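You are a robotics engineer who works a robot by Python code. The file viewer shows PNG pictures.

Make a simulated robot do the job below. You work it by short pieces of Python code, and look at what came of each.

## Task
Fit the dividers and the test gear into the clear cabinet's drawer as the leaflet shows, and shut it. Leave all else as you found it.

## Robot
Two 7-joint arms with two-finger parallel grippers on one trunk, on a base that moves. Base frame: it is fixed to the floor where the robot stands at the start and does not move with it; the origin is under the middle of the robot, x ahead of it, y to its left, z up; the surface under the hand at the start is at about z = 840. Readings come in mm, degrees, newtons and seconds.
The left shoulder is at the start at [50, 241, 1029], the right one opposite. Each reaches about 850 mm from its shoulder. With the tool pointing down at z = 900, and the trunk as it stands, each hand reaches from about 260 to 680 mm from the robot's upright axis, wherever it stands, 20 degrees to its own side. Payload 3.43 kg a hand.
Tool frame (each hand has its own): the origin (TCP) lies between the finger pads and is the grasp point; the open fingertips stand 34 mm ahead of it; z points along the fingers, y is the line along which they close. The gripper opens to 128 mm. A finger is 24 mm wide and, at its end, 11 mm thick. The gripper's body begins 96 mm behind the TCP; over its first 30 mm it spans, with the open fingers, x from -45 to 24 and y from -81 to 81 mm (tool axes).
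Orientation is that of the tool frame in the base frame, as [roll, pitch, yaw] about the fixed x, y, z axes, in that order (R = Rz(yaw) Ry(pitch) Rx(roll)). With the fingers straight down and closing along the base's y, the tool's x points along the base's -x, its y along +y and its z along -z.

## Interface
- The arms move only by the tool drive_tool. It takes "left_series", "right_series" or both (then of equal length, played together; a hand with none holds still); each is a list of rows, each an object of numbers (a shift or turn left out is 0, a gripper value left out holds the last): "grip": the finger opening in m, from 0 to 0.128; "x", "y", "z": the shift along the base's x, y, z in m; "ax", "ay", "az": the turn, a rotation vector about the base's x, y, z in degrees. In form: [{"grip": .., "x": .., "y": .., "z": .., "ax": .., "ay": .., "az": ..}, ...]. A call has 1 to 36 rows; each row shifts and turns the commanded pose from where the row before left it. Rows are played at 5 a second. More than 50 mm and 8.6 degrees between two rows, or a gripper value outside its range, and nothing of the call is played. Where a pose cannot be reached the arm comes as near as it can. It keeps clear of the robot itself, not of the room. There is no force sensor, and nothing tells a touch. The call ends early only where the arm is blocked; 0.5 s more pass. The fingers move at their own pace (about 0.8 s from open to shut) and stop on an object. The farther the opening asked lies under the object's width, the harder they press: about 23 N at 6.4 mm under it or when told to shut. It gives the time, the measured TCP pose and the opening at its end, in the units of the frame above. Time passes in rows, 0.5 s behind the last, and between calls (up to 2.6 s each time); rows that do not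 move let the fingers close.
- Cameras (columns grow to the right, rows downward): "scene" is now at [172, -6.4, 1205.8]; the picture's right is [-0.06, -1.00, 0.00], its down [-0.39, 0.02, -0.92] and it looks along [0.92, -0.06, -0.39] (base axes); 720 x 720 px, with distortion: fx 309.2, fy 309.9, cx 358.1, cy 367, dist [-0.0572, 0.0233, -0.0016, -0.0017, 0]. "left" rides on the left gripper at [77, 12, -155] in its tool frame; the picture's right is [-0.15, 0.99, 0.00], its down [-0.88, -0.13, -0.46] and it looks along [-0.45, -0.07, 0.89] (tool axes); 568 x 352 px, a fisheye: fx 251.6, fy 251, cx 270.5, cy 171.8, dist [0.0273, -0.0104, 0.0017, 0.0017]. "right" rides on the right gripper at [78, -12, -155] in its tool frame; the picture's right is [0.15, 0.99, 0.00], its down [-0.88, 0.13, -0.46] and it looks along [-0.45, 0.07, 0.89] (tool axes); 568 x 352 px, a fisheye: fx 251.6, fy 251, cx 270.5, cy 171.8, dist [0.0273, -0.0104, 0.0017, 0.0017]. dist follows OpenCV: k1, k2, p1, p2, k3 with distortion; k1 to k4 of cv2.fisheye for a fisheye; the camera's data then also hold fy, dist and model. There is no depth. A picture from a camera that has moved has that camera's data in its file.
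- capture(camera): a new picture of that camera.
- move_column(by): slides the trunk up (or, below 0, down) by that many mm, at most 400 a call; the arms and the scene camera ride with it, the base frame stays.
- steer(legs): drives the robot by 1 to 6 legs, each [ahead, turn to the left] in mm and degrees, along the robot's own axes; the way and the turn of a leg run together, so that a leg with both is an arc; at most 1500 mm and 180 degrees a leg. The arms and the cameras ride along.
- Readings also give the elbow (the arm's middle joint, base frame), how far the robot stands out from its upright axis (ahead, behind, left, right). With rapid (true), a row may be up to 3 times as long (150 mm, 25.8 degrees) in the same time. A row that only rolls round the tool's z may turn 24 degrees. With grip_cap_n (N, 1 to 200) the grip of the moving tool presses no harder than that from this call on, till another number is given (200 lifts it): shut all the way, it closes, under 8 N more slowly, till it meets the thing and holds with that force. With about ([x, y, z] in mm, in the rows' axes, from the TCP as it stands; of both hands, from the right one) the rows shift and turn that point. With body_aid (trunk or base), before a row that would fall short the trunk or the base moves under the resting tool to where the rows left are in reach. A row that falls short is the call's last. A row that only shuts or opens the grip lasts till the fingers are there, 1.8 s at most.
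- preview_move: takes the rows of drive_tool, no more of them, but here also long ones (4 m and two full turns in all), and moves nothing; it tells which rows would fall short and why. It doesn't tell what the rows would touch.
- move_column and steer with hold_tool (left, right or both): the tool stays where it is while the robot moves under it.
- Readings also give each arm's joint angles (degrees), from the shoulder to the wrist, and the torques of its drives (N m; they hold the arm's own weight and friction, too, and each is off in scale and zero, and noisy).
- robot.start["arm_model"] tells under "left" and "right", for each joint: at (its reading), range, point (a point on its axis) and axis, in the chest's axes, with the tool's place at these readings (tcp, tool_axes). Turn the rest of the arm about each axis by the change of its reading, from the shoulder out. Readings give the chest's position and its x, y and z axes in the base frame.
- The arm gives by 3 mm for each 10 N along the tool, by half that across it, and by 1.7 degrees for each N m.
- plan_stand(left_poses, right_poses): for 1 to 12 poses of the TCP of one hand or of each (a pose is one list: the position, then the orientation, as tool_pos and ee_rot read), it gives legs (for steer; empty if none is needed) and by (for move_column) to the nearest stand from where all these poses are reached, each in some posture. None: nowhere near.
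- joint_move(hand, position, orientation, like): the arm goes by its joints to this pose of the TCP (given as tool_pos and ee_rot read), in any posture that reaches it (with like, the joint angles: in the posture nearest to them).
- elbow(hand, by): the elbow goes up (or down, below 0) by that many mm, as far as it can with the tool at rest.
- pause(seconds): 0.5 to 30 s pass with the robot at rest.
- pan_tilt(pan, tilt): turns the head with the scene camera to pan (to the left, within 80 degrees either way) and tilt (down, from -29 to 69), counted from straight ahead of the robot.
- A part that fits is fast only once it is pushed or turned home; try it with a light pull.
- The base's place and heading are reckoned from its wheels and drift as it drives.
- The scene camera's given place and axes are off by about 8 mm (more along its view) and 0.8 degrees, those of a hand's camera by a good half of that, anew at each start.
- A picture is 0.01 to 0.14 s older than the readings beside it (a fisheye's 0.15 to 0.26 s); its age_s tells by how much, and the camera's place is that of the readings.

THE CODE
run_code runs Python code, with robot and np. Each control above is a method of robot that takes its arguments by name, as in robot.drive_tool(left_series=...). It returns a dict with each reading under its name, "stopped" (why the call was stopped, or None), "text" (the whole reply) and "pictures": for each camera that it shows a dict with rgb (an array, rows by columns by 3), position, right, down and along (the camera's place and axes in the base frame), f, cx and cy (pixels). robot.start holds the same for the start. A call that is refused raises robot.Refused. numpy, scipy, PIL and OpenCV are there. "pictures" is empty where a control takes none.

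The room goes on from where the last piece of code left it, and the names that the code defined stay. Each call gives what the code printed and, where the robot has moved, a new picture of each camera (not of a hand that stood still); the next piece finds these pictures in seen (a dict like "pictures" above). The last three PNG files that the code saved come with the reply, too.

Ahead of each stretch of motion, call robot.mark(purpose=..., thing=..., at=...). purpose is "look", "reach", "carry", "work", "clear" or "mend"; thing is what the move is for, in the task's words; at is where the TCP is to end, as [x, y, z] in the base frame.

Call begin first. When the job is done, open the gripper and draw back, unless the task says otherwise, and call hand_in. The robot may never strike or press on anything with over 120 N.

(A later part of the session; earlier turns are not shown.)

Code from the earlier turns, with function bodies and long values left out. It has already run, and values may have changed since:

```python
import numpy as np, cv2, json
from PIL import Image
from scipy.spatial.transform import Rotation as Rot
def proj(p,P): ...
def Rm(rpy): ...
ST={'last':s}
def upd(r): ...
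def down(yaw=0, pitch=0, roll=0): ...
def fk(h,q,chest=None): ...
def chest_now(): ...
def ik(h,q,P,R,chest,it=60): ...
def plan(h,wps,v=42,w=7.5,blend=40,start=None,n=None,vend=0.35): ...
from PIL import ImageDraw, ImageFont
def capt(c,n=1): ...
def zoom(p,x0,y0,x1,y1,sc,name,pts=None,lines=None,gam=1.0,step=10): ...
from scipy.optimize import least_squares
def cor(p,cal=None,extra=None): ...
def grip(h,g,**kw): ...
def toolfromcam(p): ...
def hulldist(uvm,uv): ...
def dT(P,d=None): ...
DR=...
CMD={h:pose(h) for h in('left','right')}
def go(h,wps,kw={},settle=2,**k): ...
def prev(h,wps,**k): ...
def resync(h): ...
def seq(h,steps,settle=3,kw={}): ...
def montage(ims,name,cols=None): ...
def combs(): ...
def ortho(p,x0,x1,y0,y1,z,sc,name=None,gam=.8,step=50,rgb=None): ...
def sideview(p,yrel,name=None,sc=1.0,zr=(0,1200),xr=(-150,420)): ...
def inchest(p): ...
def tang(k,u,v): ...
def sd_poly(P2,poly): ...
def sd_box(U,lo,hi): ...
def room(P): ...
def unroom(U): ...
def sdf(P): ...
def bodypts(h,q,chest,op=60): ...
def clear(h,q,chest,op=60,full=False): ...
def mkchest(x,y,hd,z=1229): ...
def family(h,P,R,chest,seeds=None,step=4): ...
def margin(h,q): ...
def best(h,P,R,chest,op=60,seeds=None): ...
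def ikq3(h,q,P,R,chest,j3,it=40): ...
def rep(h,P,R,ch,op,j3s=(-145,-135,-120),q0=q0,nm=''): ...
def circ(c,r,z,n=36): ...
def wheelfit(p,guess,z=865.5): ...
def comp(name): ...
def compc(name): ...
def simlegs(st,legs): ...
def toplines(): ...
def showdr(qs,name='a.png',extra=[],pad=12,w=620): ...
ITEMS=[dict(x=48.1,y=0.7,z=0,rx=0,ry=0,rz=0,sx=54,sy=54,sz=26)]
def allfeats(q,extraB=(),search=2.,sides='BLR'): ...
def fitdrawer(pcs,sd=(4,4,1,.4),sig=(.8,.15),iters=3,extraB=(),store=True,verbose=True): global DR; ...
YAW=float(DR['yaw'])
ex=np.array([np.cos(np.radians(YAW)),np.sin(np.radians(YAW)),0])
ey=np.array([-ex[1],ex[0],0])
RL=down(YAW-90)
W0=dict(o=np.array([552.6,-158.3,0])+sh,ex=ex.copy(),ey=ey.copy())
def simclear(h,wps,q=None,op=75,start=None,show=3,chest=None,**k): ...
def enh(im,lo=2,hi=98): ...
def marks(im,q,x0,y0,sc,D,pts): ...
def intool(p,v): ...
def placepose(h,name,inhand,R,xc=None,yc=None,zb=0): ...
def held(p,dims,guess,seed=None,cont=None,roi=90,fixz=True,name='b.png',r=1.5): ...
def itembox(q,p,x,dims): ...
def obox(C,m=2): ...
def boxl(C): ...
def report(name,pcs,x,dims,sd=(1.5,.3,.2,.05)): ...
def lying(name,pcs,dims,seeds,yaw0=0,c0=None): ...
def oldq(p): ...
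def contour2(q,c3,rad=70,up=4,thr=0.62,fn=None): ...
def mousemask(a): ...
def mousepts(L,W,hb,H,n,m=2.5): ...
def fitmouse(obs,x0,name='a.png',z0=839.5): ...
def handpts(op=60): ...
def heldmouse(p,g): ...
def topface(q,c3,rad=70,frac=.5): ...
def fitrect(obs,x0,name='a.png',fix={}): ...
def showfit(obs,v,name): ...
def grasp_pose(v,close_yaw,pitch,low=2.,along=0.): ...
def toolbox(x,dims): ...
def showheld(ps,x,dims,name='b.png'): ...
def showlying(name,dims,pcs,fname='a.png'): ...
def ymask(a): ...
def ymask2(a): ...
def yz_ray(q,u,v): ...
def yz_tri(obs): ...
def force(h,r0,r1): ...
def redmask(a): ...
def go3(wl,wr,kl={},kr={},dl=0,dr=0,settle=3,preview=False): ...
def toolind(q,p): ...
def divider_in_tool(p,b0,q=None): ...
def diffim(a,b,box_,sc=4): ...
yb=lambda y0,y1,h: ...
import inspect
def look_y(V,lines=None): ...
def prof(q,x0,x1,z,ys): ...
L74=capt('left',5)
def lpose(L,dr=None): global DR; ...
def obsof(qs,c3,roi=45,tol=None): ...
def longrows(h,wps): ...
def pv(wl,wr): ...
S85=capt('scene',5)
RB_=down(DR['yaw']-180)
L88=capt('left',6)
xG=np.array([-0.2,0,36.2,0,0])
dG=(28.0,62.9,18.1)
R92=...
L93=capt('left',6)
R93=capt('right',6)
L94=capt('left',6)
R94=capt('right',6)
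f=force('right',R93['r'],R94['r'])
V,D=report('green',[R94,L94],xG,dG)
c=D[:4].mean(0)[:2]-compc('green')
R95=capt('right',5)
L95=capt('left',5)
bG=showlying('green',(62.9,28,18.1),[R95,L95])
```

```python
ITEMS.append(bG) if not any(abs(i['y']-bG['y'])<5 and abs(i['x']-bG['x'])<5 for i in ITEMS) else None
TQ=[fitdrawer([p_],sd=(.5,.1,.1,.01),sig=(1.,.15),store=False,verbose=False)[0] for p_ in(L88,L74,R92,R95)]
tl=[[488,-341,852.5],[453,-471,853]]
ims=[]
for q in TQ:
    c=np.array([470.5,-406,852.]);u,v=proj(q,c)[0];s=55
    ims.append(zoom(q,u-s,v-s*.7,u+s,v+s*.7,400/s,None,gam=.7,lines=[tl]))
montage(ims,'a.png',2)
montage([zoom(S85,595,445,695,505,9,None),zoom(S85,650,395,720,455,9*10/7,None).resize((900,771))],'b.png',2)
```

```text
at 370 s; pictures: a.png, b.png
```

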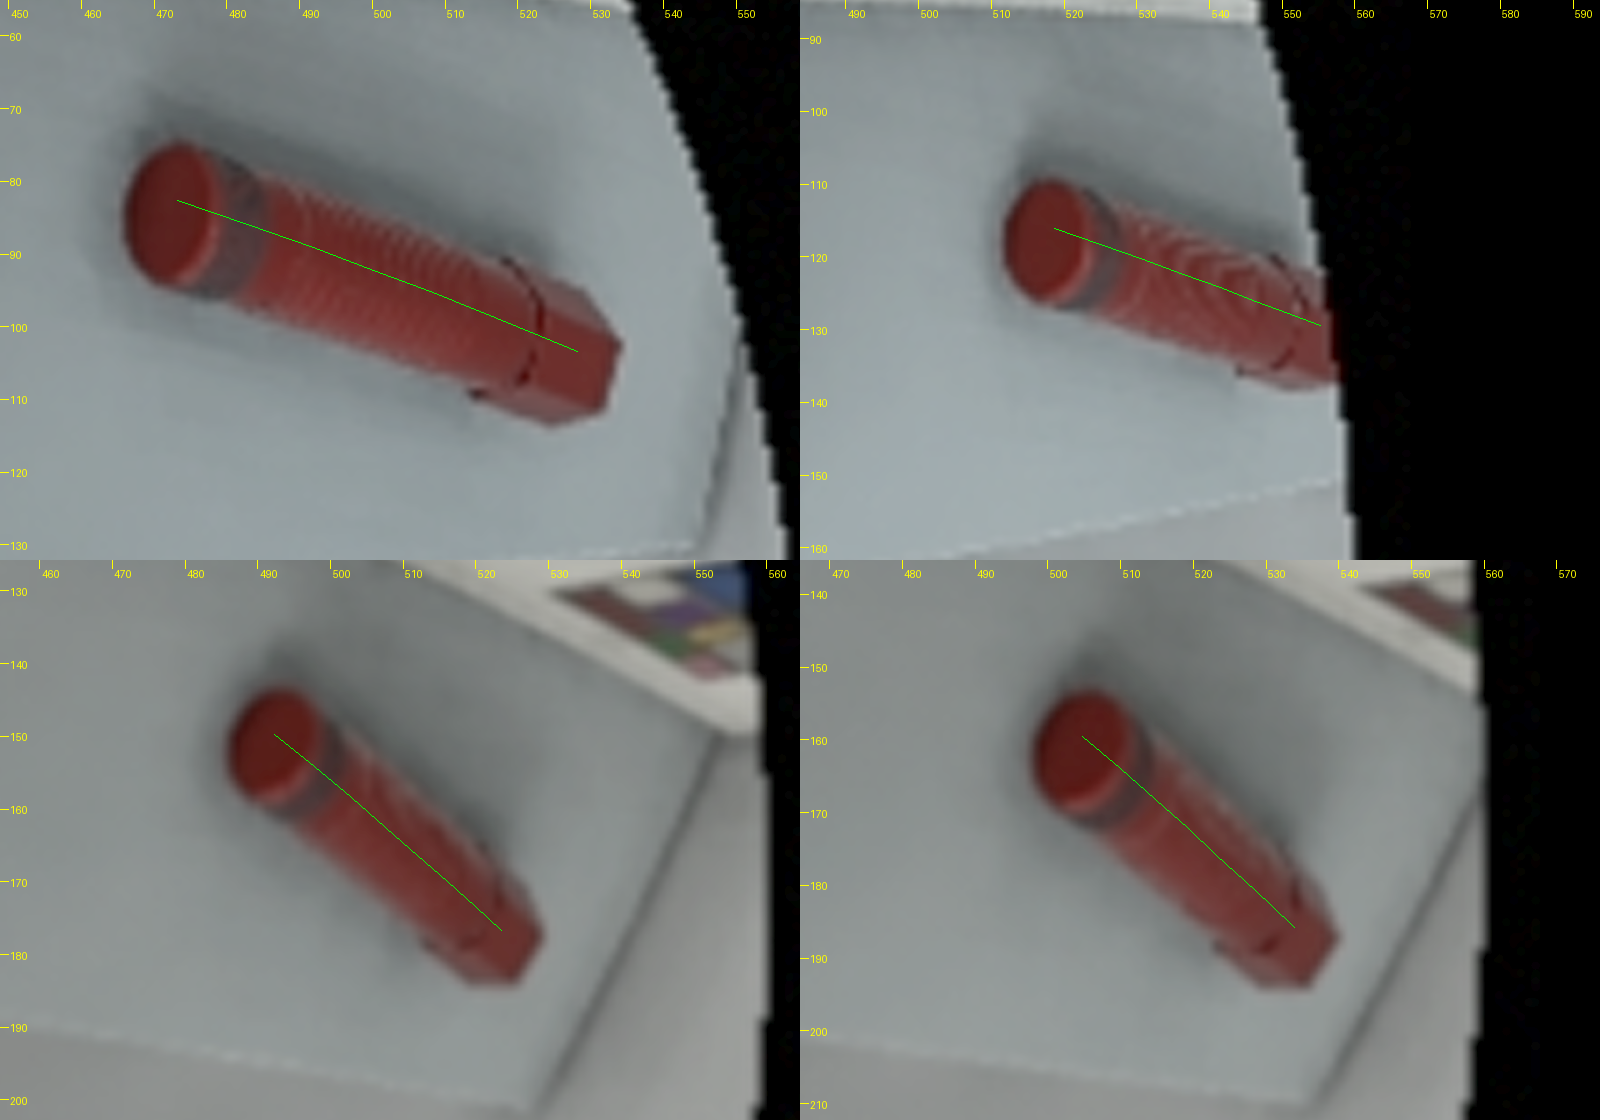

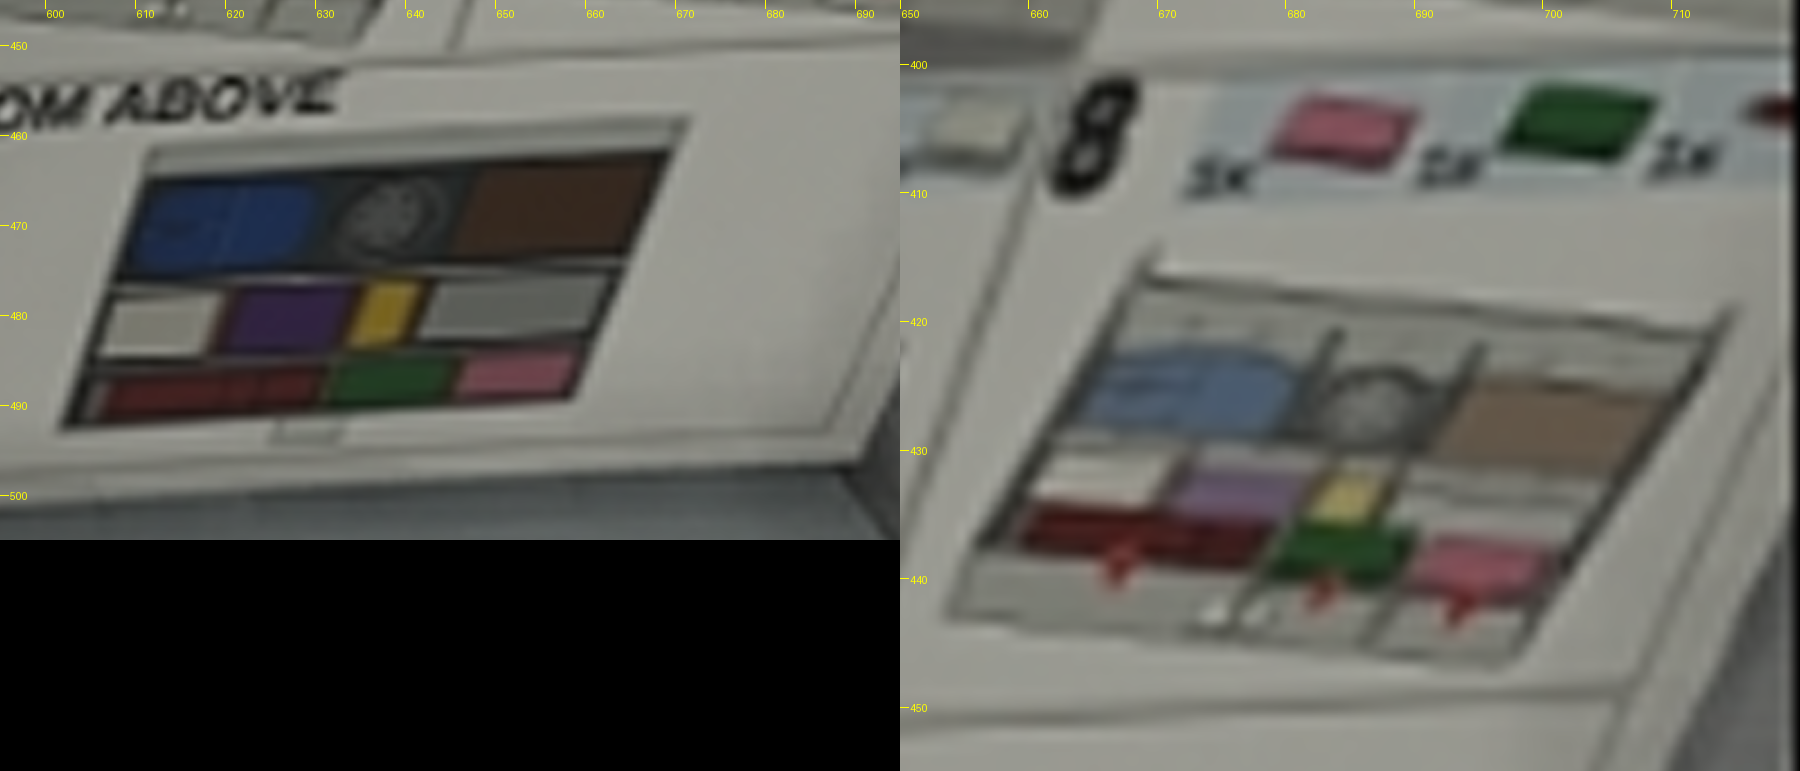

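```python
def redmask(a):
    g=cv2.GaussianBlur(a,(0,0),1.);d=g[...,0]-(g[...,1]+g[...,2])/2;return d>4
def tcont(q,c3):
    c=contour2(q,c3,rad=110,fn=redmask);h=cv2.convexHull(c.astype(np.float32))[:,0];return c
def tpts(v):
    a=np.radians(v['yaw']);u=np.array([np.sin(a),-np.cos(a),0]);w=np.array([np.cos(a),np.sin(a),0]);z=np.array([0,0,1.])
    c=np.array([v['x'],v['y'],839.5+v['F']/2]);th=np.linspace(0,2*np.pi,24,endpoint=False);hx=np.arange(6)*np.pi/3;Rh=v['F']/np.sqrt(3)
    ring=lambda s,r,t,dz=0:c+s*u+r*(np.cos(t)[:,None]*w+np.sin(t)[:,None]*z)+dz*z
    dz=v['r']-v['F']/2
    return [ring(-v['L']/2,v['r'],th,dz),ring(v['L']/2-v['Lh'],v['r'],th,dz/4),ring(v['L']/2-v['Lh'],Rh,hx),ring(v['L']/2,Rh,hx)]
from shapely.geometry import MultiPoint if False else None
```

```text
Traceback (most recent call last):
  File "code227", line 11
    from shapely.geometry import MultiPoint if False else None
                                            ^^
SyntaxError: invalid syntax
at 370 s; pictures: none, as the robot has not moved
```

```python
def redmask(a):
    g=cv2.GaussianBlur(a,(0,0),1.);d=g[...,0]-(g[...,1]+g[...,2])/2;return d>6
def tcont(q,c3,rad=110): return contour2(q,c3,rad=rad,fn=redmask)
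def trings(v):
    a=np.radians(v['yaw']);u=np.array([np.sin(a),-np.cos(a),0]);w=np.array([np.cos(a),np.sin(a),0]);z=np.array([0,0,1.])
    c=np.array([v['x'],v['y'],v.get('z0',839.5)+v['F']/2]);th=np.linspace(0,2*np.pi,25);hx=np.arange(7)*np.pi/3;Rh=v['F']/np.sqrt(3)
    ring=lambda s,r,t,dz=0:c+s*u+r*(np.cos(t)[:,None]*w+np.sin(t)[:,None]*z)+dz*z
    dz=v['r']-v['F']/2
    return [ring(-v['L']/2,v['r'],th,dz),ring(v['L']/2-v['Lh'],v['r'],th,dz/4),ring(v['L']/2-v['Lh'],Rh,hx),ring(v['L']/2,Rh,hx)]
def fittorch(obs,v0,free,name='a.png'):
    v=dict(v0)
    def f(x):
        v.update(zip(free,x));Rg_=trings(v);out=[]
        for q,c in obs:
            d1=hulldist(proj(q,np.r_[Rg_[0],Rg_[1]]),c);d2=hulldist(proj(q,np.r_[Rg_[2],Rg_[3]]),c);out.append(np.minimum(d1*SG,d2*SG))
        return np.concatenate(out)
    s=least_squares(f,[v[k] for k in free],loss='cauchy',f_scale=.6);f(s.x);print({k:round(float(a),1) for k,a in v.items()},'res %.2f'%np.median(np.abs(s.fun)))
    ims=[]
    for q,c in obs:
        uv=proj(q,np.concatenate(trings(v)));lo=uv.min(0)-8;hi=uv.max(0)+8;sc=600/max(hi-lo)
        im=zoom(q,lo[0],lo[1],lo[0]+600/sc,lo[1]+600/sc,sc,None,gam=.7,lines=trings(v));d=ImageDraw.Draw(im)
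        for a in c:d.point(tuple((a-lo)*sc),fill=(255,255,0))
        ims.append(im.resize((600,600)))
    montage(ims,name,3);return v
SG=1 if hulldist(np.array([[0,0],[0,10],[10,10],[10,0.]]),np.array([[5,5.]]))[0]<0 else -1
oT=[(q,tcont(q,np.array([470.5,-406,852.]))) for q in(TQ[0],TQ[2],TQ[3])]
TOR=fittorch(oT,dict(x=470.5,y=-406,yaw=-15,L=134.5,r=12.7,F=27.5,Lh=32),['x','y','yaw','L','r','F','Lh'])
```

```text
{'x': 468.5, 'y': -405.1, 'yaw': -15.2, 'L': 134.9, 'r': 13.6, 'F': 26.4, 'Lh': 33.1} res 0.29
at 370 s; pictures: a.png
```

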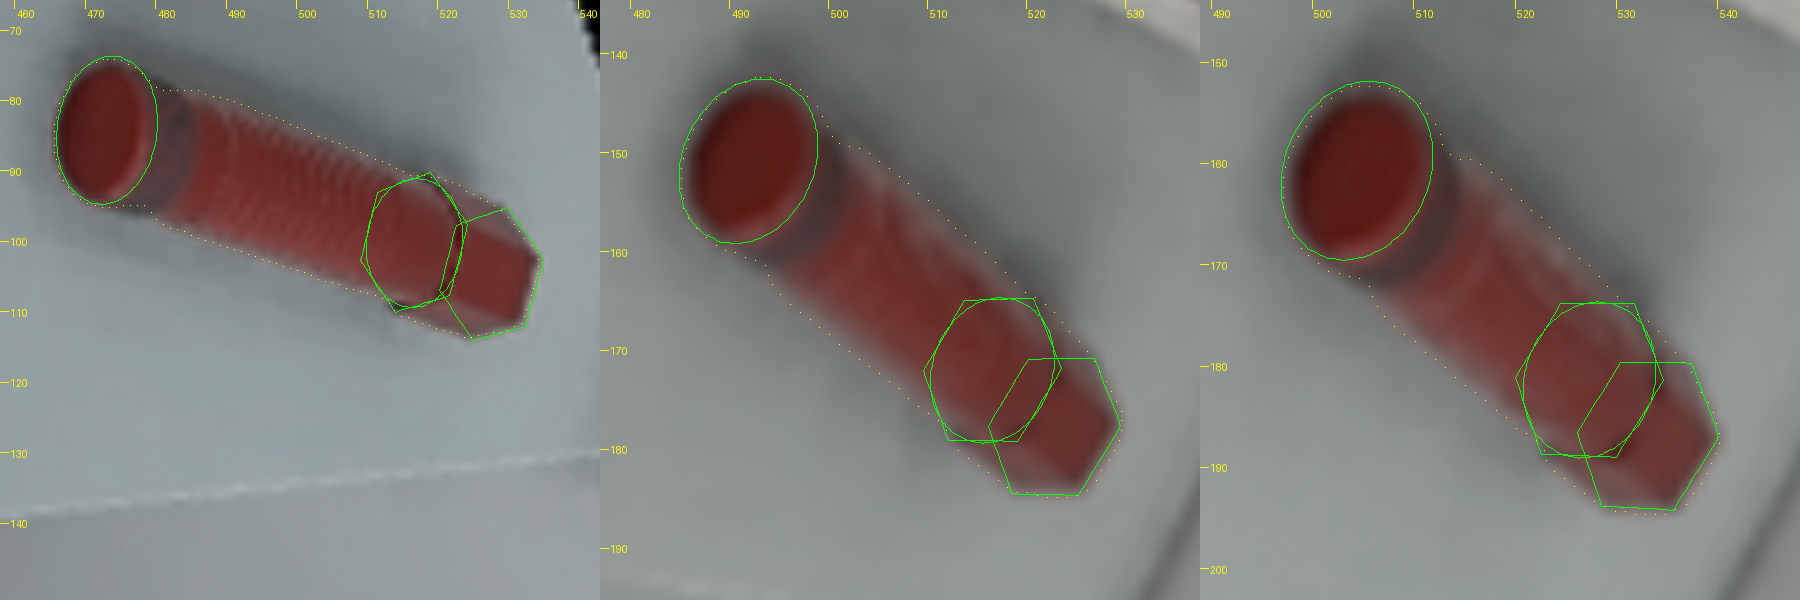

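```python
import io,contextlib
def quiet(f,*a,**k):
    with contextlib.redirect_stdout(io.StringIO()): return f(*a,**k)
st0=tuple(ST['last']['robot x, y, heading']);ch0=chest_now();print(st0,ch0[0])
def rel(p,R,sa,sb):
    Rz=Rot.from_euler('z',sb[2]-sa[2],degrees=True);return Rz.apply(np.array(p)-[sa[0],sa[1],0])+[sb[0],sb[1],0],Rz*R
def chest_at(s):
    p,R=rel(ch0[0],Rot.from_matrix(ch0[1]),st0,s);return p,R.as_matrix()
def simpath(h,q,start,wps,chest,op=45):
    p,R=start;rows,_=plan(h,wps,start=(p,R));worst={};p=np.array(p,float);emax=0;Q=[]
    for r in rows:
        p=p+1000*np.array([r['x'],r['y'],r['z']]);R=Rot.from_rotvec([r['ax'],r['ay'],r['az']],degrees=True)*R
        q,ep,er=ik(h,q,p,R,chest);emax=max(emax,ep);Q.append(q)
        for kk,v in clear(h,q,chest,op,True).items():
            if kk not in worst or v[0]<worst[kk][0]: worst[kk]=(v[0],str(v[1]))
    return np.array(Q),emax,{k[0][0]+':'+k[1]:(int(v[0]),v[1]) for k,v in worst.items() if v[0]<80}
Rtilt=lambda ph,psi=0:Rot.from_rotvec(ph*ey,degrees=True)*down(DR['yaw']-90,psi)
pu=CMD['right'][0]+[0,0,55];qu=ik('right',np.array(ST['last']['right_joint angles'],float),pu,RB_,ch0)[0]
def evalstand(legs,psi=0,show=True):
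    s=quiet(simlegs,st0,legs);ch=chest_at(s);start=rel(pu,RB_,st0,s)
    Rt=down(TOR['yaw']-90,psi);c=np.array([TOR['x'],TOR['y'],852.]);Pt=c-24*Rt.apply([0,0,1])
    Q1,e1,w1=simpath('right',qu,start,[(Pt+[-10,20,70],Rt,None),(Pt,Rt,None)],ch)
    Rq=Rtilt(15,psi);Pq=dT([-55,73,54])[0]-24*Rq.apply([0,0,1])
    Q2,e2,w2=simpath('right',Q1[-1],(Pt,Rt),[(Pt+[-10,30,90],Rt,None),([460,-200,1000],Rt,None),(Pq+[0,0,50],Rq,None),(Pq,Rq,None)],ch)
    print(legs,psi,np.round(s),'start',np.round(start[0]),'| pick',np.round(Q1[-1]).astype(int),'el',np.round(fk('right',Q1[-1],ch)[2][3]).astype(int),round(e1),w1,'\n      place',np.round(Q2[-1]).astype(int),round(e2),w2)
for legs in([[-200,-20]],[[-200,-35]],[[-260,-20]],[[-260,-35]],[[-320,-20]],[[-320,-35]]):
    for psi in(0,20): evalstand(legs,psi)
```

```text
(277.4, -4.7, 6.6) [ 278.3   -1.6 1232.6]
[[-200, -20]] 0 [ 79.   7. -13.] start [270. -67. 983.] | pick [ 103   48 -132   94  -82   58  -48] el [ 231 -502 1269] 0 {'a:rwall': (-21, 'elbow'), 'h:leaflet': (30, 'finger')} 
      place [ 80 -21 -91  46 -86  91 -26] 35 {'a:rwall': (-20, 'elbow'), 'h:leaflet': (39, 'finger'), 'h:cab': (78, 'finger')}
[[-200, -20]] 20 [ 79.   7. -13.] start [270. -67. 983.] | pick [ 102   34 -134   93  -93   70  -30] el [ 291 -455 1274] 0 {'a:rwall': (29, 'elbow'), 'h:leaflet': (31, 'finger')} 
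      place [ 81 -21 -96  40 -86 104 -13] 118 {'a:rwall': (30, 'elbow'), 'h:leaflet': (38, 'finger'), 'h:cab': (70, 'body')}
[[-200, -35]] 0 [ 84.  33. -28.] start [250. -88. 983.] | pick [  94   29 -120   74  -78   64  -61] el [ 201 -452 1240] 0 {'a:rwall': (21, 'elbow'), 'h:leaflet': (30, 'finger')} 
      place [ 76 -19 -86  47 -94  94 -18] 142 {'a:rwall': (26, 'elbow'), 'h:leaflet': (39, 'finger'), 'h:cab': (64, 'finger')}
[[-200, -35]] 20 [ 84.  33. -28.] start [250. -88. 983.] | pick [  95   16 -126   75  -90   72  -44] el [ 249 -407 1249] 0 {'a:rwall': (70, 'elbow'), 'h:leaflet': (31, 'finger')} 
      place [ 80 -20 -93  44 -88 105  -4] 196 {'a:rwall': (75, 'elbow'), 'h:leaflet': (38, 'finger')}
[[-260, -20]] 0 [ 19.  11. -13.] start [211. -63. 983.] | pick [  97   40 -125   78  -77   61  -56] el [ 211 -473 1251] 0 {'a:rwall': (0, 'elbow'), 'h:leaflet': (30, 'finger')} 
      place [ 83 -20 -96  35 -80  88 -31] 78 {'a:rwall': (6, 'elbow'), 'h:leaflet': (39, 'finger'), 'h:cab': (77, 'finger')}
[[-260, -20]] 20 [ 19.  11. -13.] start [211. -63. 983.] | pick [  97   28 -130   76  -88   72  -40] el [ 259 -424 1255] 0 {'a:rwall': (53, 'elbow'), 'h:leaflet': (31, 'finger')} 
      place [ 83 -20 -94  34 -89 101 -19] 145 {'a:rwall': (59, 'elbow'), 'h:leaflet': (38, 'finger')}
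[[-260, -35]] 0 [ 26.  44. -28.] start [192. -77. 983.] | pick [  88   18 -115   52  -75   69  -72] el [ 186 -401 1214] 0 {'a:rwall': (45, 'elbow'), 'h:leaflet': (30, 'finger')} 
      place [ 83 -18 -96  40 -82  87 -25] 167 {'a:rwall': (69, 'elbow'), 'h:leaflet': (39, 'finger')}
[[-260, -35]] 20 [ 26.  44. -28.] start [192. -77. 983.] | pick [  90    7 -123   52  -87   74  -56] el [ 221 -356 1221] 0 {'h:leaflet': (31, 'finger')} 
      place [ 79 -19 -88  40 -95 106  -9] 222 {'h:leaflet': (38, 'finger')}
[[-320, -20]] 0 [-40.  14. -13.] start [151. -60. 983.] | pick [  91   30 -119   57  -72   66  -66] el [ 192 -430 1226] 0 {'a:rwall': (20, 'elbow'), 'h:leaflet': (30, 'finger')} 
      place [ 80 -23 -87  26 -91  88 -41] 81 {'a:rwall': (42, 'elbow'), 'h:leaflet': (39, 'finger')}
[[-320, -20]] 20 [-40.  14. -13.] start [151. -60. 983.] | pick [  91   18 -126   54  -84   74  -52] el [ 227 -378 1227] 0 {'a:rwall': (69, 'elbow'), 'h:leaflet': (31, 'finger')} 
      place [ 84 -22 -94  29 -93  97 -29] 146 {'h:leaflet': (38, 'finger')}
[[-320, -35]] 0 [-32.  55. -28.] start [134. -66. 983.] | pick [  82   -2 -122   11  -60   75  -91] el [ 181 -300 1177] 8 {'a:rwall': (66, 'elbow'), 'h:leaflet': (37, 'finger')} 
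      place [ 81 -23 -86  31 -93  88 -36] 153 {'h:leaflet': (41, 'finger')}
[[-320, -35]] 20 [-32.  55. -28.] start [134. -66. 983.] | pick [  81  -11 -137   11  -68   75  -78] el [ 195 -257 1171] 8 {'h:leaflet': (37, 'finger')} 
      place [  80  -23  -87   33 -100  102  -22] 217 {'h:leaflet': (40, 'finger')}
at 370 s; pictures: none, as the robot has not moved
```

```python
def evalplan(l1,l2,psi,pv_=False):
    s=quiet(simlegs,st0,l1);ch=chest_at(s);start=rel(pu,RB_,st0,s)
    Rt=down(TOR['yaw']-90,psi);c=np.array([TOR['x'],TOR['y'],852.]);Pt=c-24*Rt.apply([0,0,1])
    w1_=[(Pt+[-25,45,90],Rt,None),(Pt,Rt,None),(Pt+[-10,25,80],Rt,None),(Pt+[-40,200,140],Rt,None)]
    Q1,e1,w1=simpath('right',qu,start,w1_[:2],ch)
    Q1b,e1b,w1b=simpath('right',Q1[-1],(Pt,Rt),w1_[2:],ch)
    s2=quiet(simlegs,s,l2);ch2=chest_at(s2);start2=rel(w1_[-1][0],Rt,s,s2)
    worst={}
    for f in np.linspace(0,1,9):
        sm=quiet(simlegs,s,[[l2[0][0]*f,l2[0][1]*f]])
        for kk,v in clear('right',Q1b[-1],chest_at(sm),30,True).items():
            if kk not in worst or v[0]<worst[kk][0]: worst[kk]=(v[0],str(v[1]))
    Rq=Rtilt(15,psi);Pq=dT([-55,73,54])[0]-24*Rq.apply([0,0,1])
    RLn=down(DR['yaw']-90);Ph=dT([-128,0,22])[0]+[0,0,34]
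    w2_=[(Pq+[0,0,50],Rq,None),(Pq,Rq,None),(Pq+[0,0,50],Rq,None),(Ph+[0,0,70],RLn,None),(Ph,RLn,None),(Ph+190*ex,RLn,None)]
    Q2,e2,w2=simpath('right',Q1b[-1],start2,w2_[:2],ch2)
    Q3,e3,w3=simpath('right',Q2[-1],(Pq,Rq),w2_[2:],ch2)
    print(l1,l2,psi,np.round(s),np.round(s2),'\n  pick',np.round(Q1[-1]).astype(int),round(e1),w1,w1b,'\n  drive',np.round(start2[0]),{k[0][0]+':'+k[1]:(int(v[0]),v[1]) for k,v in worst.items() if v[0]<90},'\n  place',np.round(Q2[-1]).astype(int),round(e2),w2,'\n  push',np.round(Q3.min(0)),np.round(Q3.max(0)),round(e3),w3)
    if pv_:
        wr=[(pu,RB_)]+[rel(a,b,s,st0) for a,b,_ in w1_]+[rel(a,b,s2,st0) for a,b,_ in w2_]
        pv([([560,421,1000],RB_)],wr)
evalplan([[-240,-32]],[[140,38]],15,True)
evalplan([[-250,-28]],[[150,32]],10,True)
evalplan([[-270,-22]],[[160,25]],15,True)
```

```text
[[-240, -32]] [[140, 38]] 15 [ 44.  34. -25.] [180.  19.  13.] 
  pick [  93   18 -123   66  -86   71  -52] 0 {'a:rwall': (65, 'elbow'), 'h:leaflet': (31, 'finger')} {'a:rwall': (73, 'elbow'), 'h:leaflet': (38, 'finger')} 
  drive [ 628.   73. 1015.] {'h:leaflet': (74, 'finger'), 'h:cab': (53, 'finger')} 
  place [  97   -1 -114   87  -63   79    3] 0 {'h:cab': (44, 'finger')} 
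  push [  99.   -0. -128.   88.  -96.   54.    3.] [ 114.   20. -111.  134.  -61.   81.   47.] 0 {'h:cab': (-16, 'finger')}
every row is in reach
[[-250, -28]] [[150, 32]] 10 [ 32.  27. -21.] [179.  13.  11.] 
  pick [  94   25 -123   69  -84   68  -53] 0 {'a:rwall': (44, 'elbow'), 'h:leaflet': (30, 'finger')} {'a:rwall': (51, 'elbow'), 'h:leaflet': (38, 'finger')} 
  drive [ 638.   30. 1016.] {'h:leaflet': (64, 'finger'), 'h:cab': (52, 'finger')} 
  place [  98    0 -114   89  -64   75    2] 0 {'h:cab': (41, 'finger')} 
  push [ 100.    0. -128.   90.  -93.   52.    1.] [ 115.   17. -111.  132.  -62.   76.   44.] 0 {'h:cab': (-16, 'finger')}
every row is in reach
[[-270, -22]] [[160, 25]] 15 [ 10.  16. -15.] [168.   8.  10.] 
  pick [  95   27 -126   71  -86   70  -47] 0 {'a:rwall': (49, 'elbow'), 'h:leaflet': (31, 'finger')} {'a:rwall': (54, 'elbow'), 'h:leaflet': (38, 'finger')} 
  drive [ 640.   -9. 1015.] {'h:leaflet': (57, 'finger'), 'h:cab': (49, 'finger')} 
  place [  96   -6 -114   79  -62   82   -1] 0 {'h:cab': (38, 'finger')} 
  push [  99.   -6. -125.   80.  -92.   54.   -2.] [ 114.   15. -111.  129.  -61.   83.   40.] 0 {'h:cab': (-16, 'finger')}
every row is in reach
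at 370 s; pictures: scene
```

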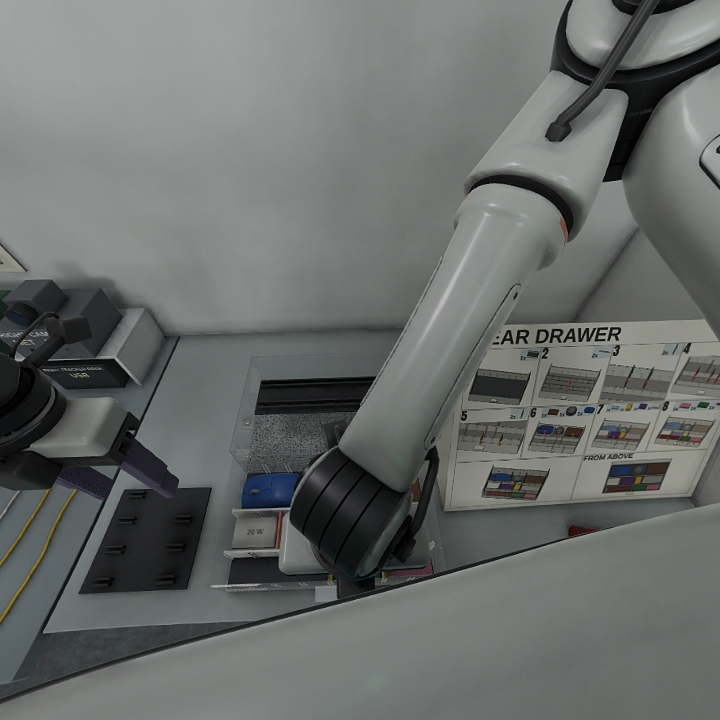

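```python
robot.mark(purpose='clear',thing='green USB meter',at=[float(v) for v in pu])
go3([([555,400,1005],RB_,None)],[(pu,RB_,None)],settle=0)
S96=capt('scene',4);R96=capt('right',4)
sa=tuple(ST['last']['robot x, y, heading'])
robot.mark(purpose='reach',thing='torch',at=[470.,-399.,875.])
r=upd(robot.steer(legs=[[-240,-32]]));print(r['stopped'],r['robot x, y, heading'],r['chest position'])
sb=tuple(r['robot x, y, heading'])
for h in('left','right'):
    CMD[h]=rel(*CMD[h],sa,sb);print(h,CMD[h][0],r[h+'_tool_pos'],r[h+'_ee_rot'],(CMD[h][1]*Rm(r[h+'_ee_rot']).inv()).as_rotvec(degrees=True))
S97=capt('scene',6);L97=capt('left',4);R97=capt('right',4)
```

```text
left cmd [ 555.  400. 1005.] read-cmd [ 2.1 -1.4  0.6] [-0.11, -0.19, -0.05] open 75.0 elbow [297.7, 553.8, 1235.8] t 371.9
right cmd [482.55  -8.8  982.91] read-cmd [-0.85  0.1  -0.81] [-0.09, 0.11, 0.25] open 74.9 elbow [630.5, -218.2, 1381.2] t 371.9
None [46.0, 36.3, -24.4] [42.9, 37.9, 1231.6]
left [ 492.39  240.22 1005.  ] [487.9, 235.9, 1005.3] [-179.9, 0.0, -34.6] [-0.08  0.06  0.35]
right [219.74 -72.88 982.91] [212.0, -73.2, 982.1] [179.9, 0.0, -34.3] [ 0.08 -0.06  0.05]
at 374 s; pictures: scene, right, left
```

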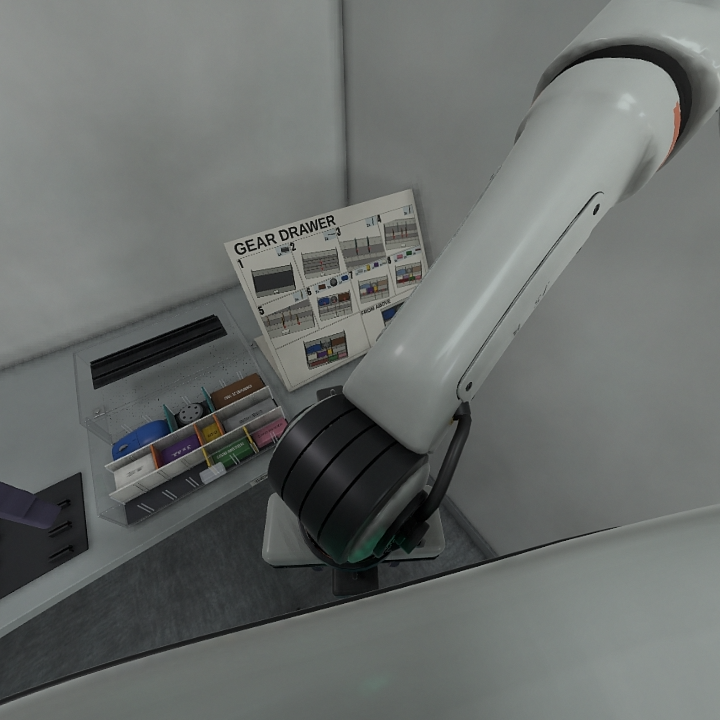

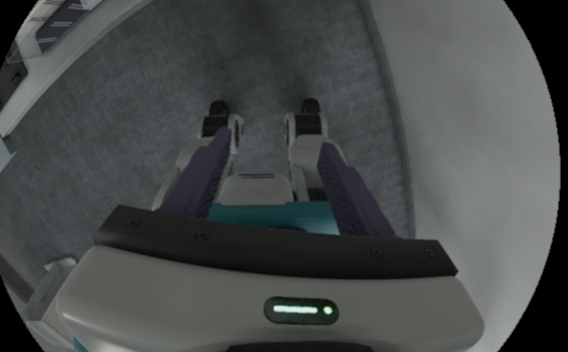

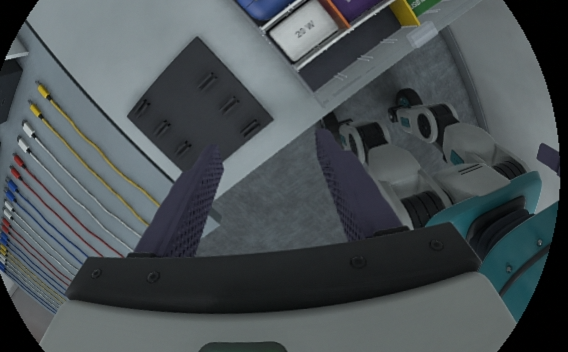

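```python
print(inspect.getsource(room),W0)
DRB=dict(DR)
for h in('left','right'): resync(h)
V=fitdrawer([S97,L97],sd=(10,10,2,1.),sig=(1.,.15),iters=5)
V=fitdrawer([S97,L97],sd=(4,4,1,.4),sig=(1.,.15),iters=3)
showdr(V)
```

```text
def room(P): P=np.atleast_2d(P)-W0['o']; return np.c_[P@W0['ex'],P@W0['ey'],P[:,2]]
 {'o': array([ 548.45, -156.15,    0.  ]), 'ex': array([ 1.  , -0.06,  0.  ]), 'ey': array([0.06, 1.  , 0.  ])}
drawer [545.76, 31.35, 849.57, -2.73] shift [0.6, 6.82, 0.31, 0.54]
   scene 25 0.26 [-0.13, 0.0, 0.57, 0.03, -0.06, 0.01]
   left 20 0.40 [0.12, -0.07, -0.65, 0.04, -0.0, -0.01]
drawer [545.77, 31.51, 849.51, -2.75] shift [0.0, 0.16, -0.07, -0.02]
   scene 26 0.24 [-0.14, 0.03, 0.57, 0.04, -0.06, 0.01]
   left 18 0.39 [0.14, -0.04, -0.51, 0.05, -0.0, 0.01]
at 374 s; pictures: a.png
```

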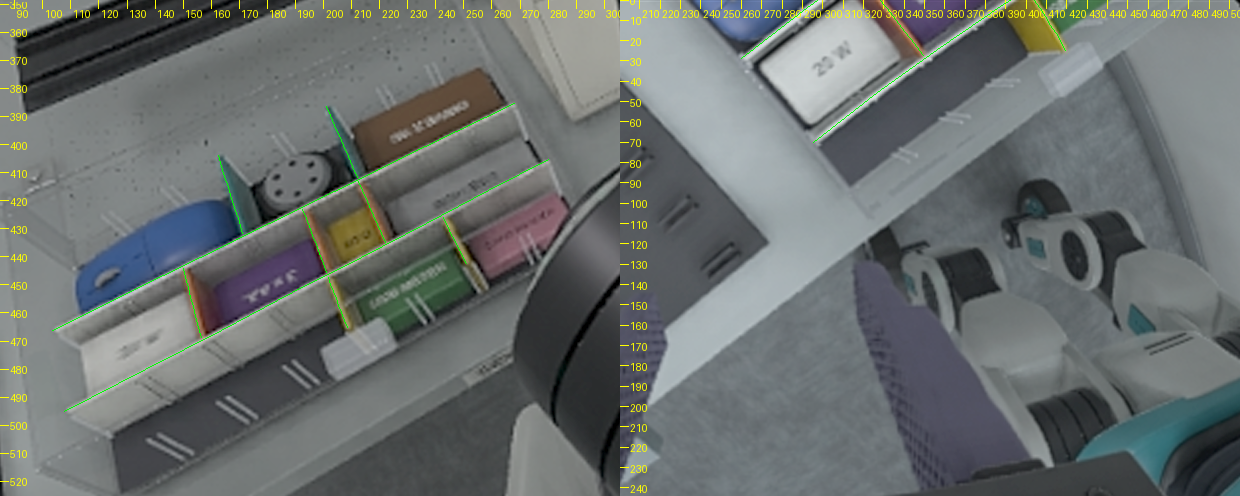

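```python
def reframe(Da,Db):
    global ex,ey,YAW,RL,RB_
    sa=(Da['x'],Da['y'],Da['yaw']);sb=(Db['x'],Db['y'],Db['yaw']);I=Rot.identity()
    o,Rz=rel(W0['o'],I,sa,sb);W0['o']=o;W0['ex']=Rz.apply(W0['ex']);W0['ey']=Rz.apply(W0['ey'])
    YAW=Db['yaw'];Ry=Rot.from_euler('z',YAW,degrees=True);ex=Ry.apply([1,0,0]);ey=Ry.apply([0,1,0]);RL=down(YAW-90);RB_=down(YAW-180)
    return sa,sb
sa,sb=reframe(dict(DRB,x=545.2),DR)
p_,_=rel([TOR['x'],TOR['y'],0],Rot.identity(),sa,sb);TOR.update(x=p_[0],y=p_[1],yaw=TOR['yaw']+sb[2]-sa[2]);print(TOR)
PSI=15
Rt=down(TOR['yaw']-90,PSI);c=np.array([TOR['x'],TOR['y'],852.]);Pt=c-26*Rt.apply([0,0,1]);print(Pt)
Ph=Pt-50*Rt.apply([0,0,1])
wr=[([330,-200,990],down(-170,5),62),(Ph+[-22,28,42],Rt,48),(Ph,Rt,48)]
q=simclear('right',wr,op=48,show=2);prev('right',wr)
```

```text
{'x': np.float64(472.98643829420104), 'y': np.float64(-398.8194255867009), 'yaw': np.float64(-14.716567606057627), 'L': np.float64(134.86537621707316), 'r': np.float64(13.578783188329483), 'F': np.float64(26.36740930992552), 'Lh': np.float64(33.10658552752223)}
[ 474.7  -392.31  877.11]
   0 [222 -84 983] [ 119    8 -112  136  -80   58  125] el [ 226 -340 1375] err 0.0
   2 [ 260 -125  985] [ 117   17 -115  131  -77   62   96] el [ 205 -384 1360] err 0.0
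   4 [ 298 -166  988] [ 114   23 -116  123  -75   67   68] el [ 189 -410 1344] err 0.0
   6 [ 332 -203  988] [ 112   26 -116  114  -74   72   43] el [ 184 -421 1331] err 0.0
   8 [ 363 -239  984] [ 110   25 -116  106  -75   76   22] el [ 189 -421 1321] err 0.0
   10 [ 390 -273  979] [ 108   24 -117   98  -77   79    2] el [ 195 -419 1313] err 0.0
   12 [ 418 -306  974] [ 106   23 -117   90  -79   81  -18] el [ 202 -415 1304] err 0.0
   14 [ 450 -345  965] [ 104   21 -118   81  -83   80  -39] el [ 211 -410 1292] err 0.0
   16 [ 472 -373  936] [  99   19 -119   72  -85   78  -49] el [ 221 -404 1270] err 0.0
   17 [ 478 -380  925] [  98   19 -120   69  -85   77  -51] el [ 225 -401 1261] err 0.0
18 rows, err 0.0 {'a:rwall': (57, 'elbow', 7), 'h:leaflet': (47, 'finger', 17)}
18 every row is in reach
at 374 s; pictures: scene
```

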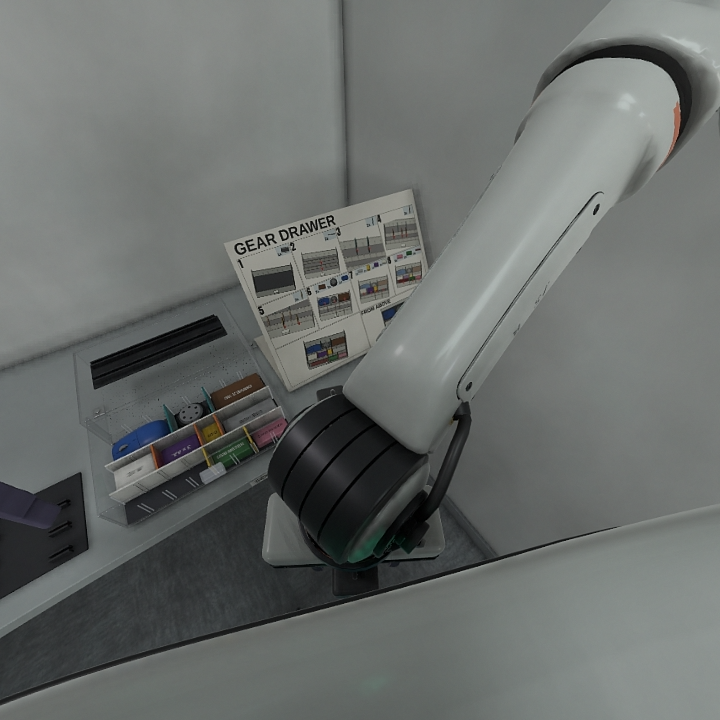

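```python
robot.mark(purpose='reach',thing='torch',at=[float(v) for v in Pt])
go('right',wr)
R98=capt('right',6);S98=capt('scene',6)
qR=cor(R98);qS=fitdrawer([S98],sd=(1,1,.3,.1),sig=(1.,.15),store=False)[0]
c3=np.array([TOR['x'],TOR['y'],852.])
def redmask(a):
    g=cv2.GaussianBlur(a,(0,0),1.);d=(g[...,0]-(g[...,1]+g[...,2])/2)/(g.mean(2)+5);return (d>0.17)&(g[...,0]>g[...,2]*1.1)
T2=fittorch([(qR,tcont(qR,c3+[5,20,10]))],TOR,['x','y','yaw','L','r','F','Lh'])
Image.fromarray(R98['rgb']).resize((1136,704)).save('b.png')
```

```text
right cmd [ 477.98 -379.79  925.41] read-cmd [-1.78 -1.11  2.69] [-0.02, -0.09, -0.16] open 48.1 elbow [222.3, -404.7, 1263.1] t 378.8
drawer [546.05, 31.39, 849.43, -2.72] shift [0.29, -0.11, -0.08, 0.03]
   scene 68 0.33 [-0.28, 0.13, 0.9, 0.01, -0.05, -0.03]
{'x': 472.3, 'y': -401.3, 'yaw': -14.6, 'L': 134.5, 'r': 13.2, 'F': 26.3, 'Lh': 32.4} res 0.16
at 379 s; pictures: scene, right, a.png, b.png
```

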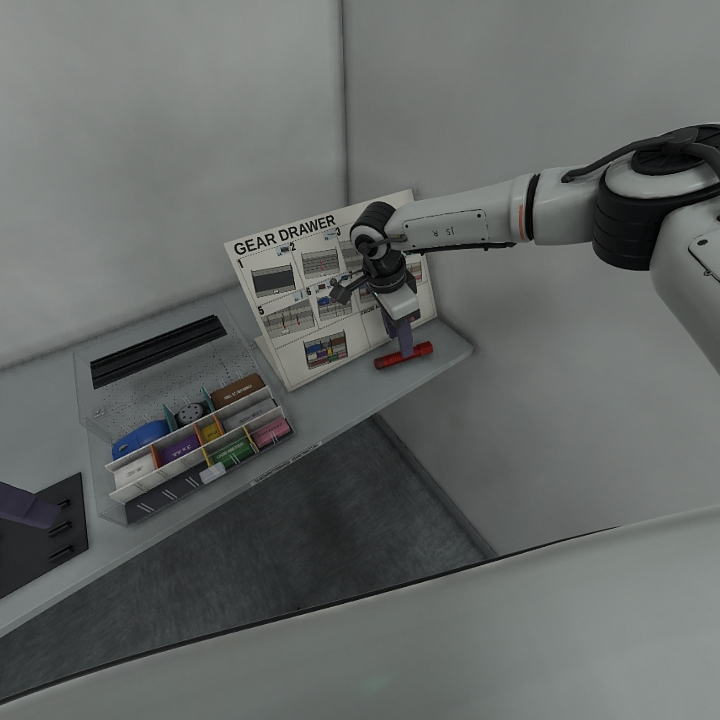

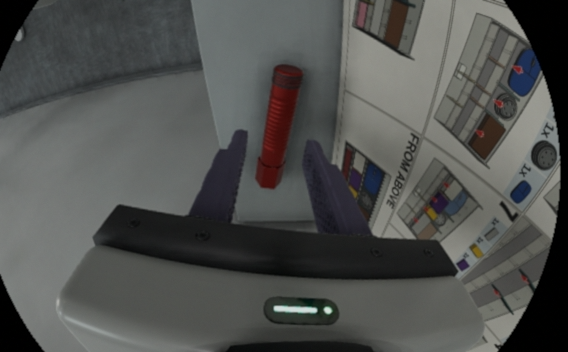

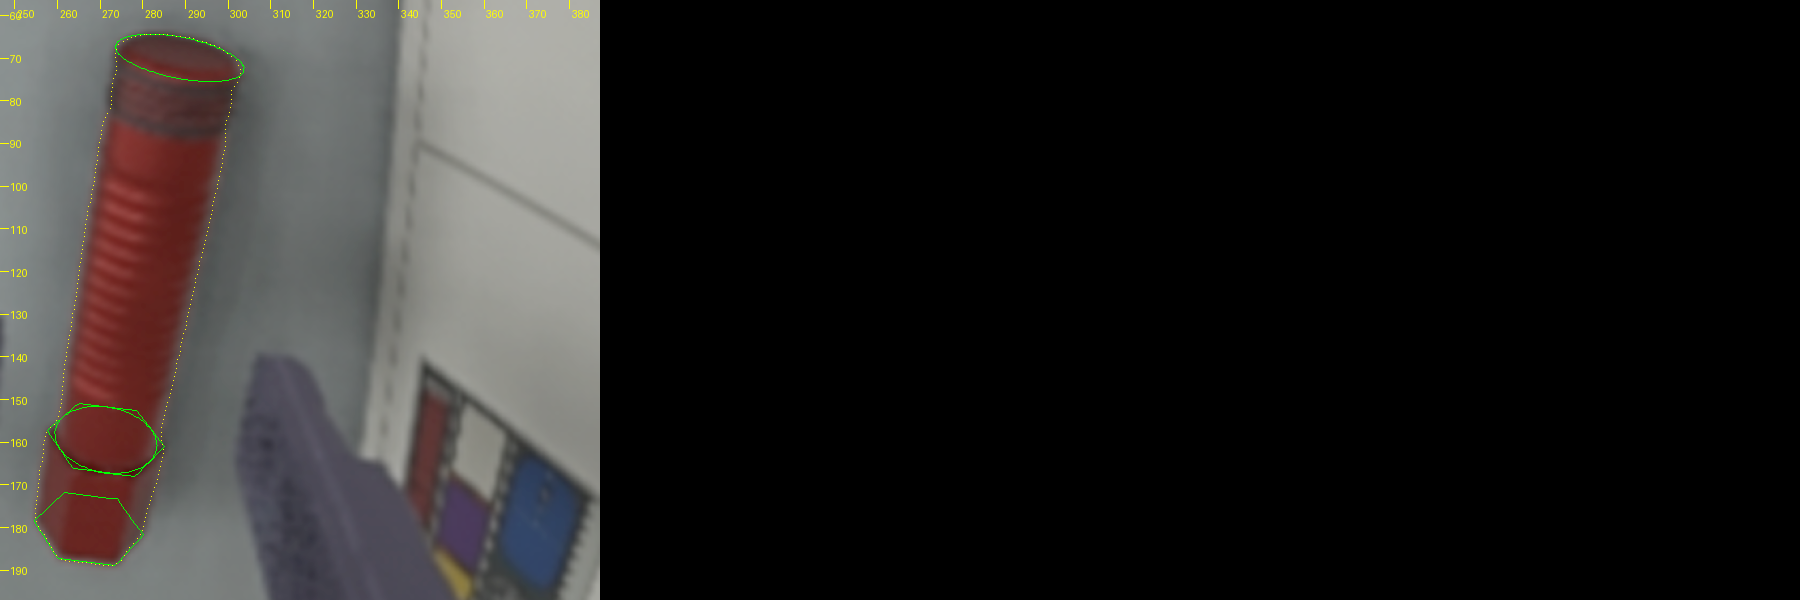

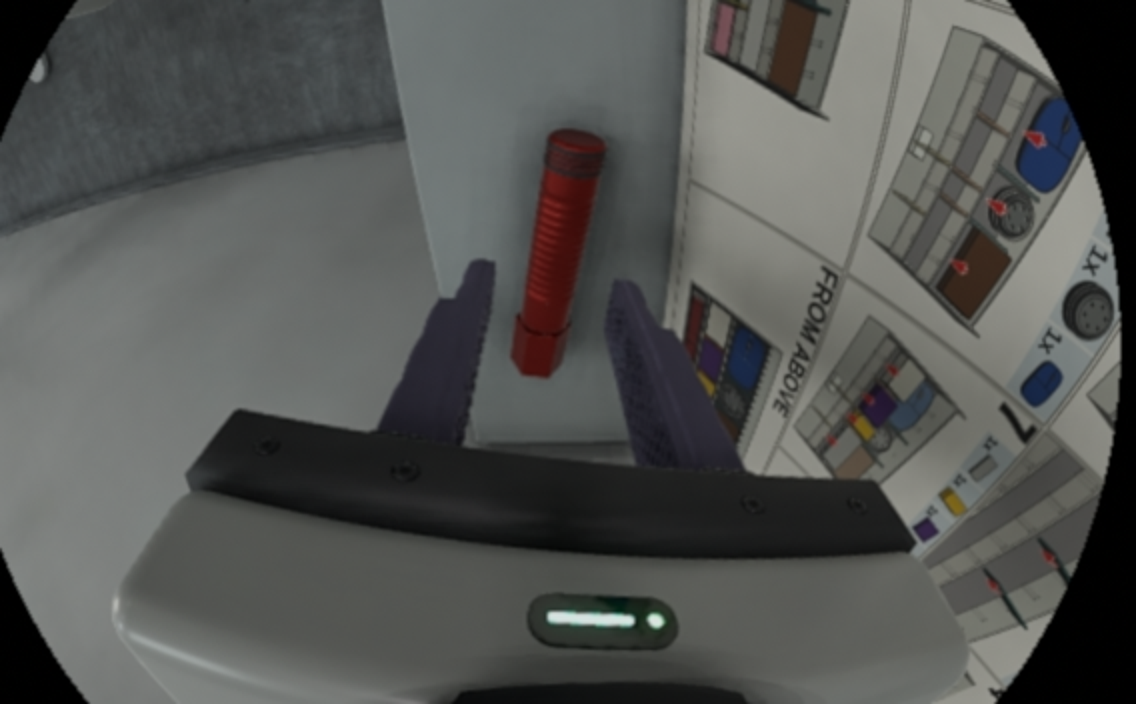

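```python
a=np.radians(T2['yaw']);uT=np.array([np.sin(a),-np.cos(a),0]);cT=np.array([T2['x'],T2['y'],852.2])+1.5*uT
tp,tR=toolfromcam(R98);print('tool by camera',tp,'cmd',CMD['right'][0],'torch in tool',tR.T@(cT-tp),tR.T@uT)
Pt=cT-26*Rt.apply([0,0,1]);print(Pt)
off=tp-CMD['right'][0];print(off)
Pc=Pt-0.5*off+[0,0,0.5]
q=simclear('right',[(Pc,Rt,48)],op=48,show=0)
go('right',[(Pc,Rt,48)],v=18,settle=1)
R99=capt('right',6);S99=capt('scene',4);print(force('right',R98['r'],R99['r']))
qR=cor(R99)
T3=fittorch([(qR,tcont(qR,c3+[5,20,10]))],T2,['x','y','yaw','L'])
tp,tR=toolfromcam(R99);cT3=np.array([T3['x'],T3['y'],852.2]);print('torch in tool',tR.T@(cT3-tp),tR.T@uT)
```

```text
tool by camera [ 475.49 -380.07  927.63] cmd [ 477.98 -379.79  925.41] torch in tool [-2.44  2.16 78.77] [-0.97  0.    0.26]
[ 473.65 -396.24  877.31]
[-2.49 -0.27  2.22]
3 rows, err 0.0 {'h:leaflet': (29, 'finger', 2)}
right cmd [ 474.9  -396.1   876.71] read-cmd [-0.6  -1.2   3.09] [-0.1, 0.03, -0.18] open 48.1 elbow [226.9, -403.0, 1232.9] t 380.1
[-0.3  0.1 -0.1]
{'x': 473.3, 'y': -397.5, 'yaw': -14.5, 'L': 130.5, 'r': 13.2, 'F': 26.3, 'Lh': 32.4} res 0.36
torch in tool [ 4.14 -1.68 26.19] [-0.97  0.    0.26]
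at 380 s; pictures: scene, right, a.png
```

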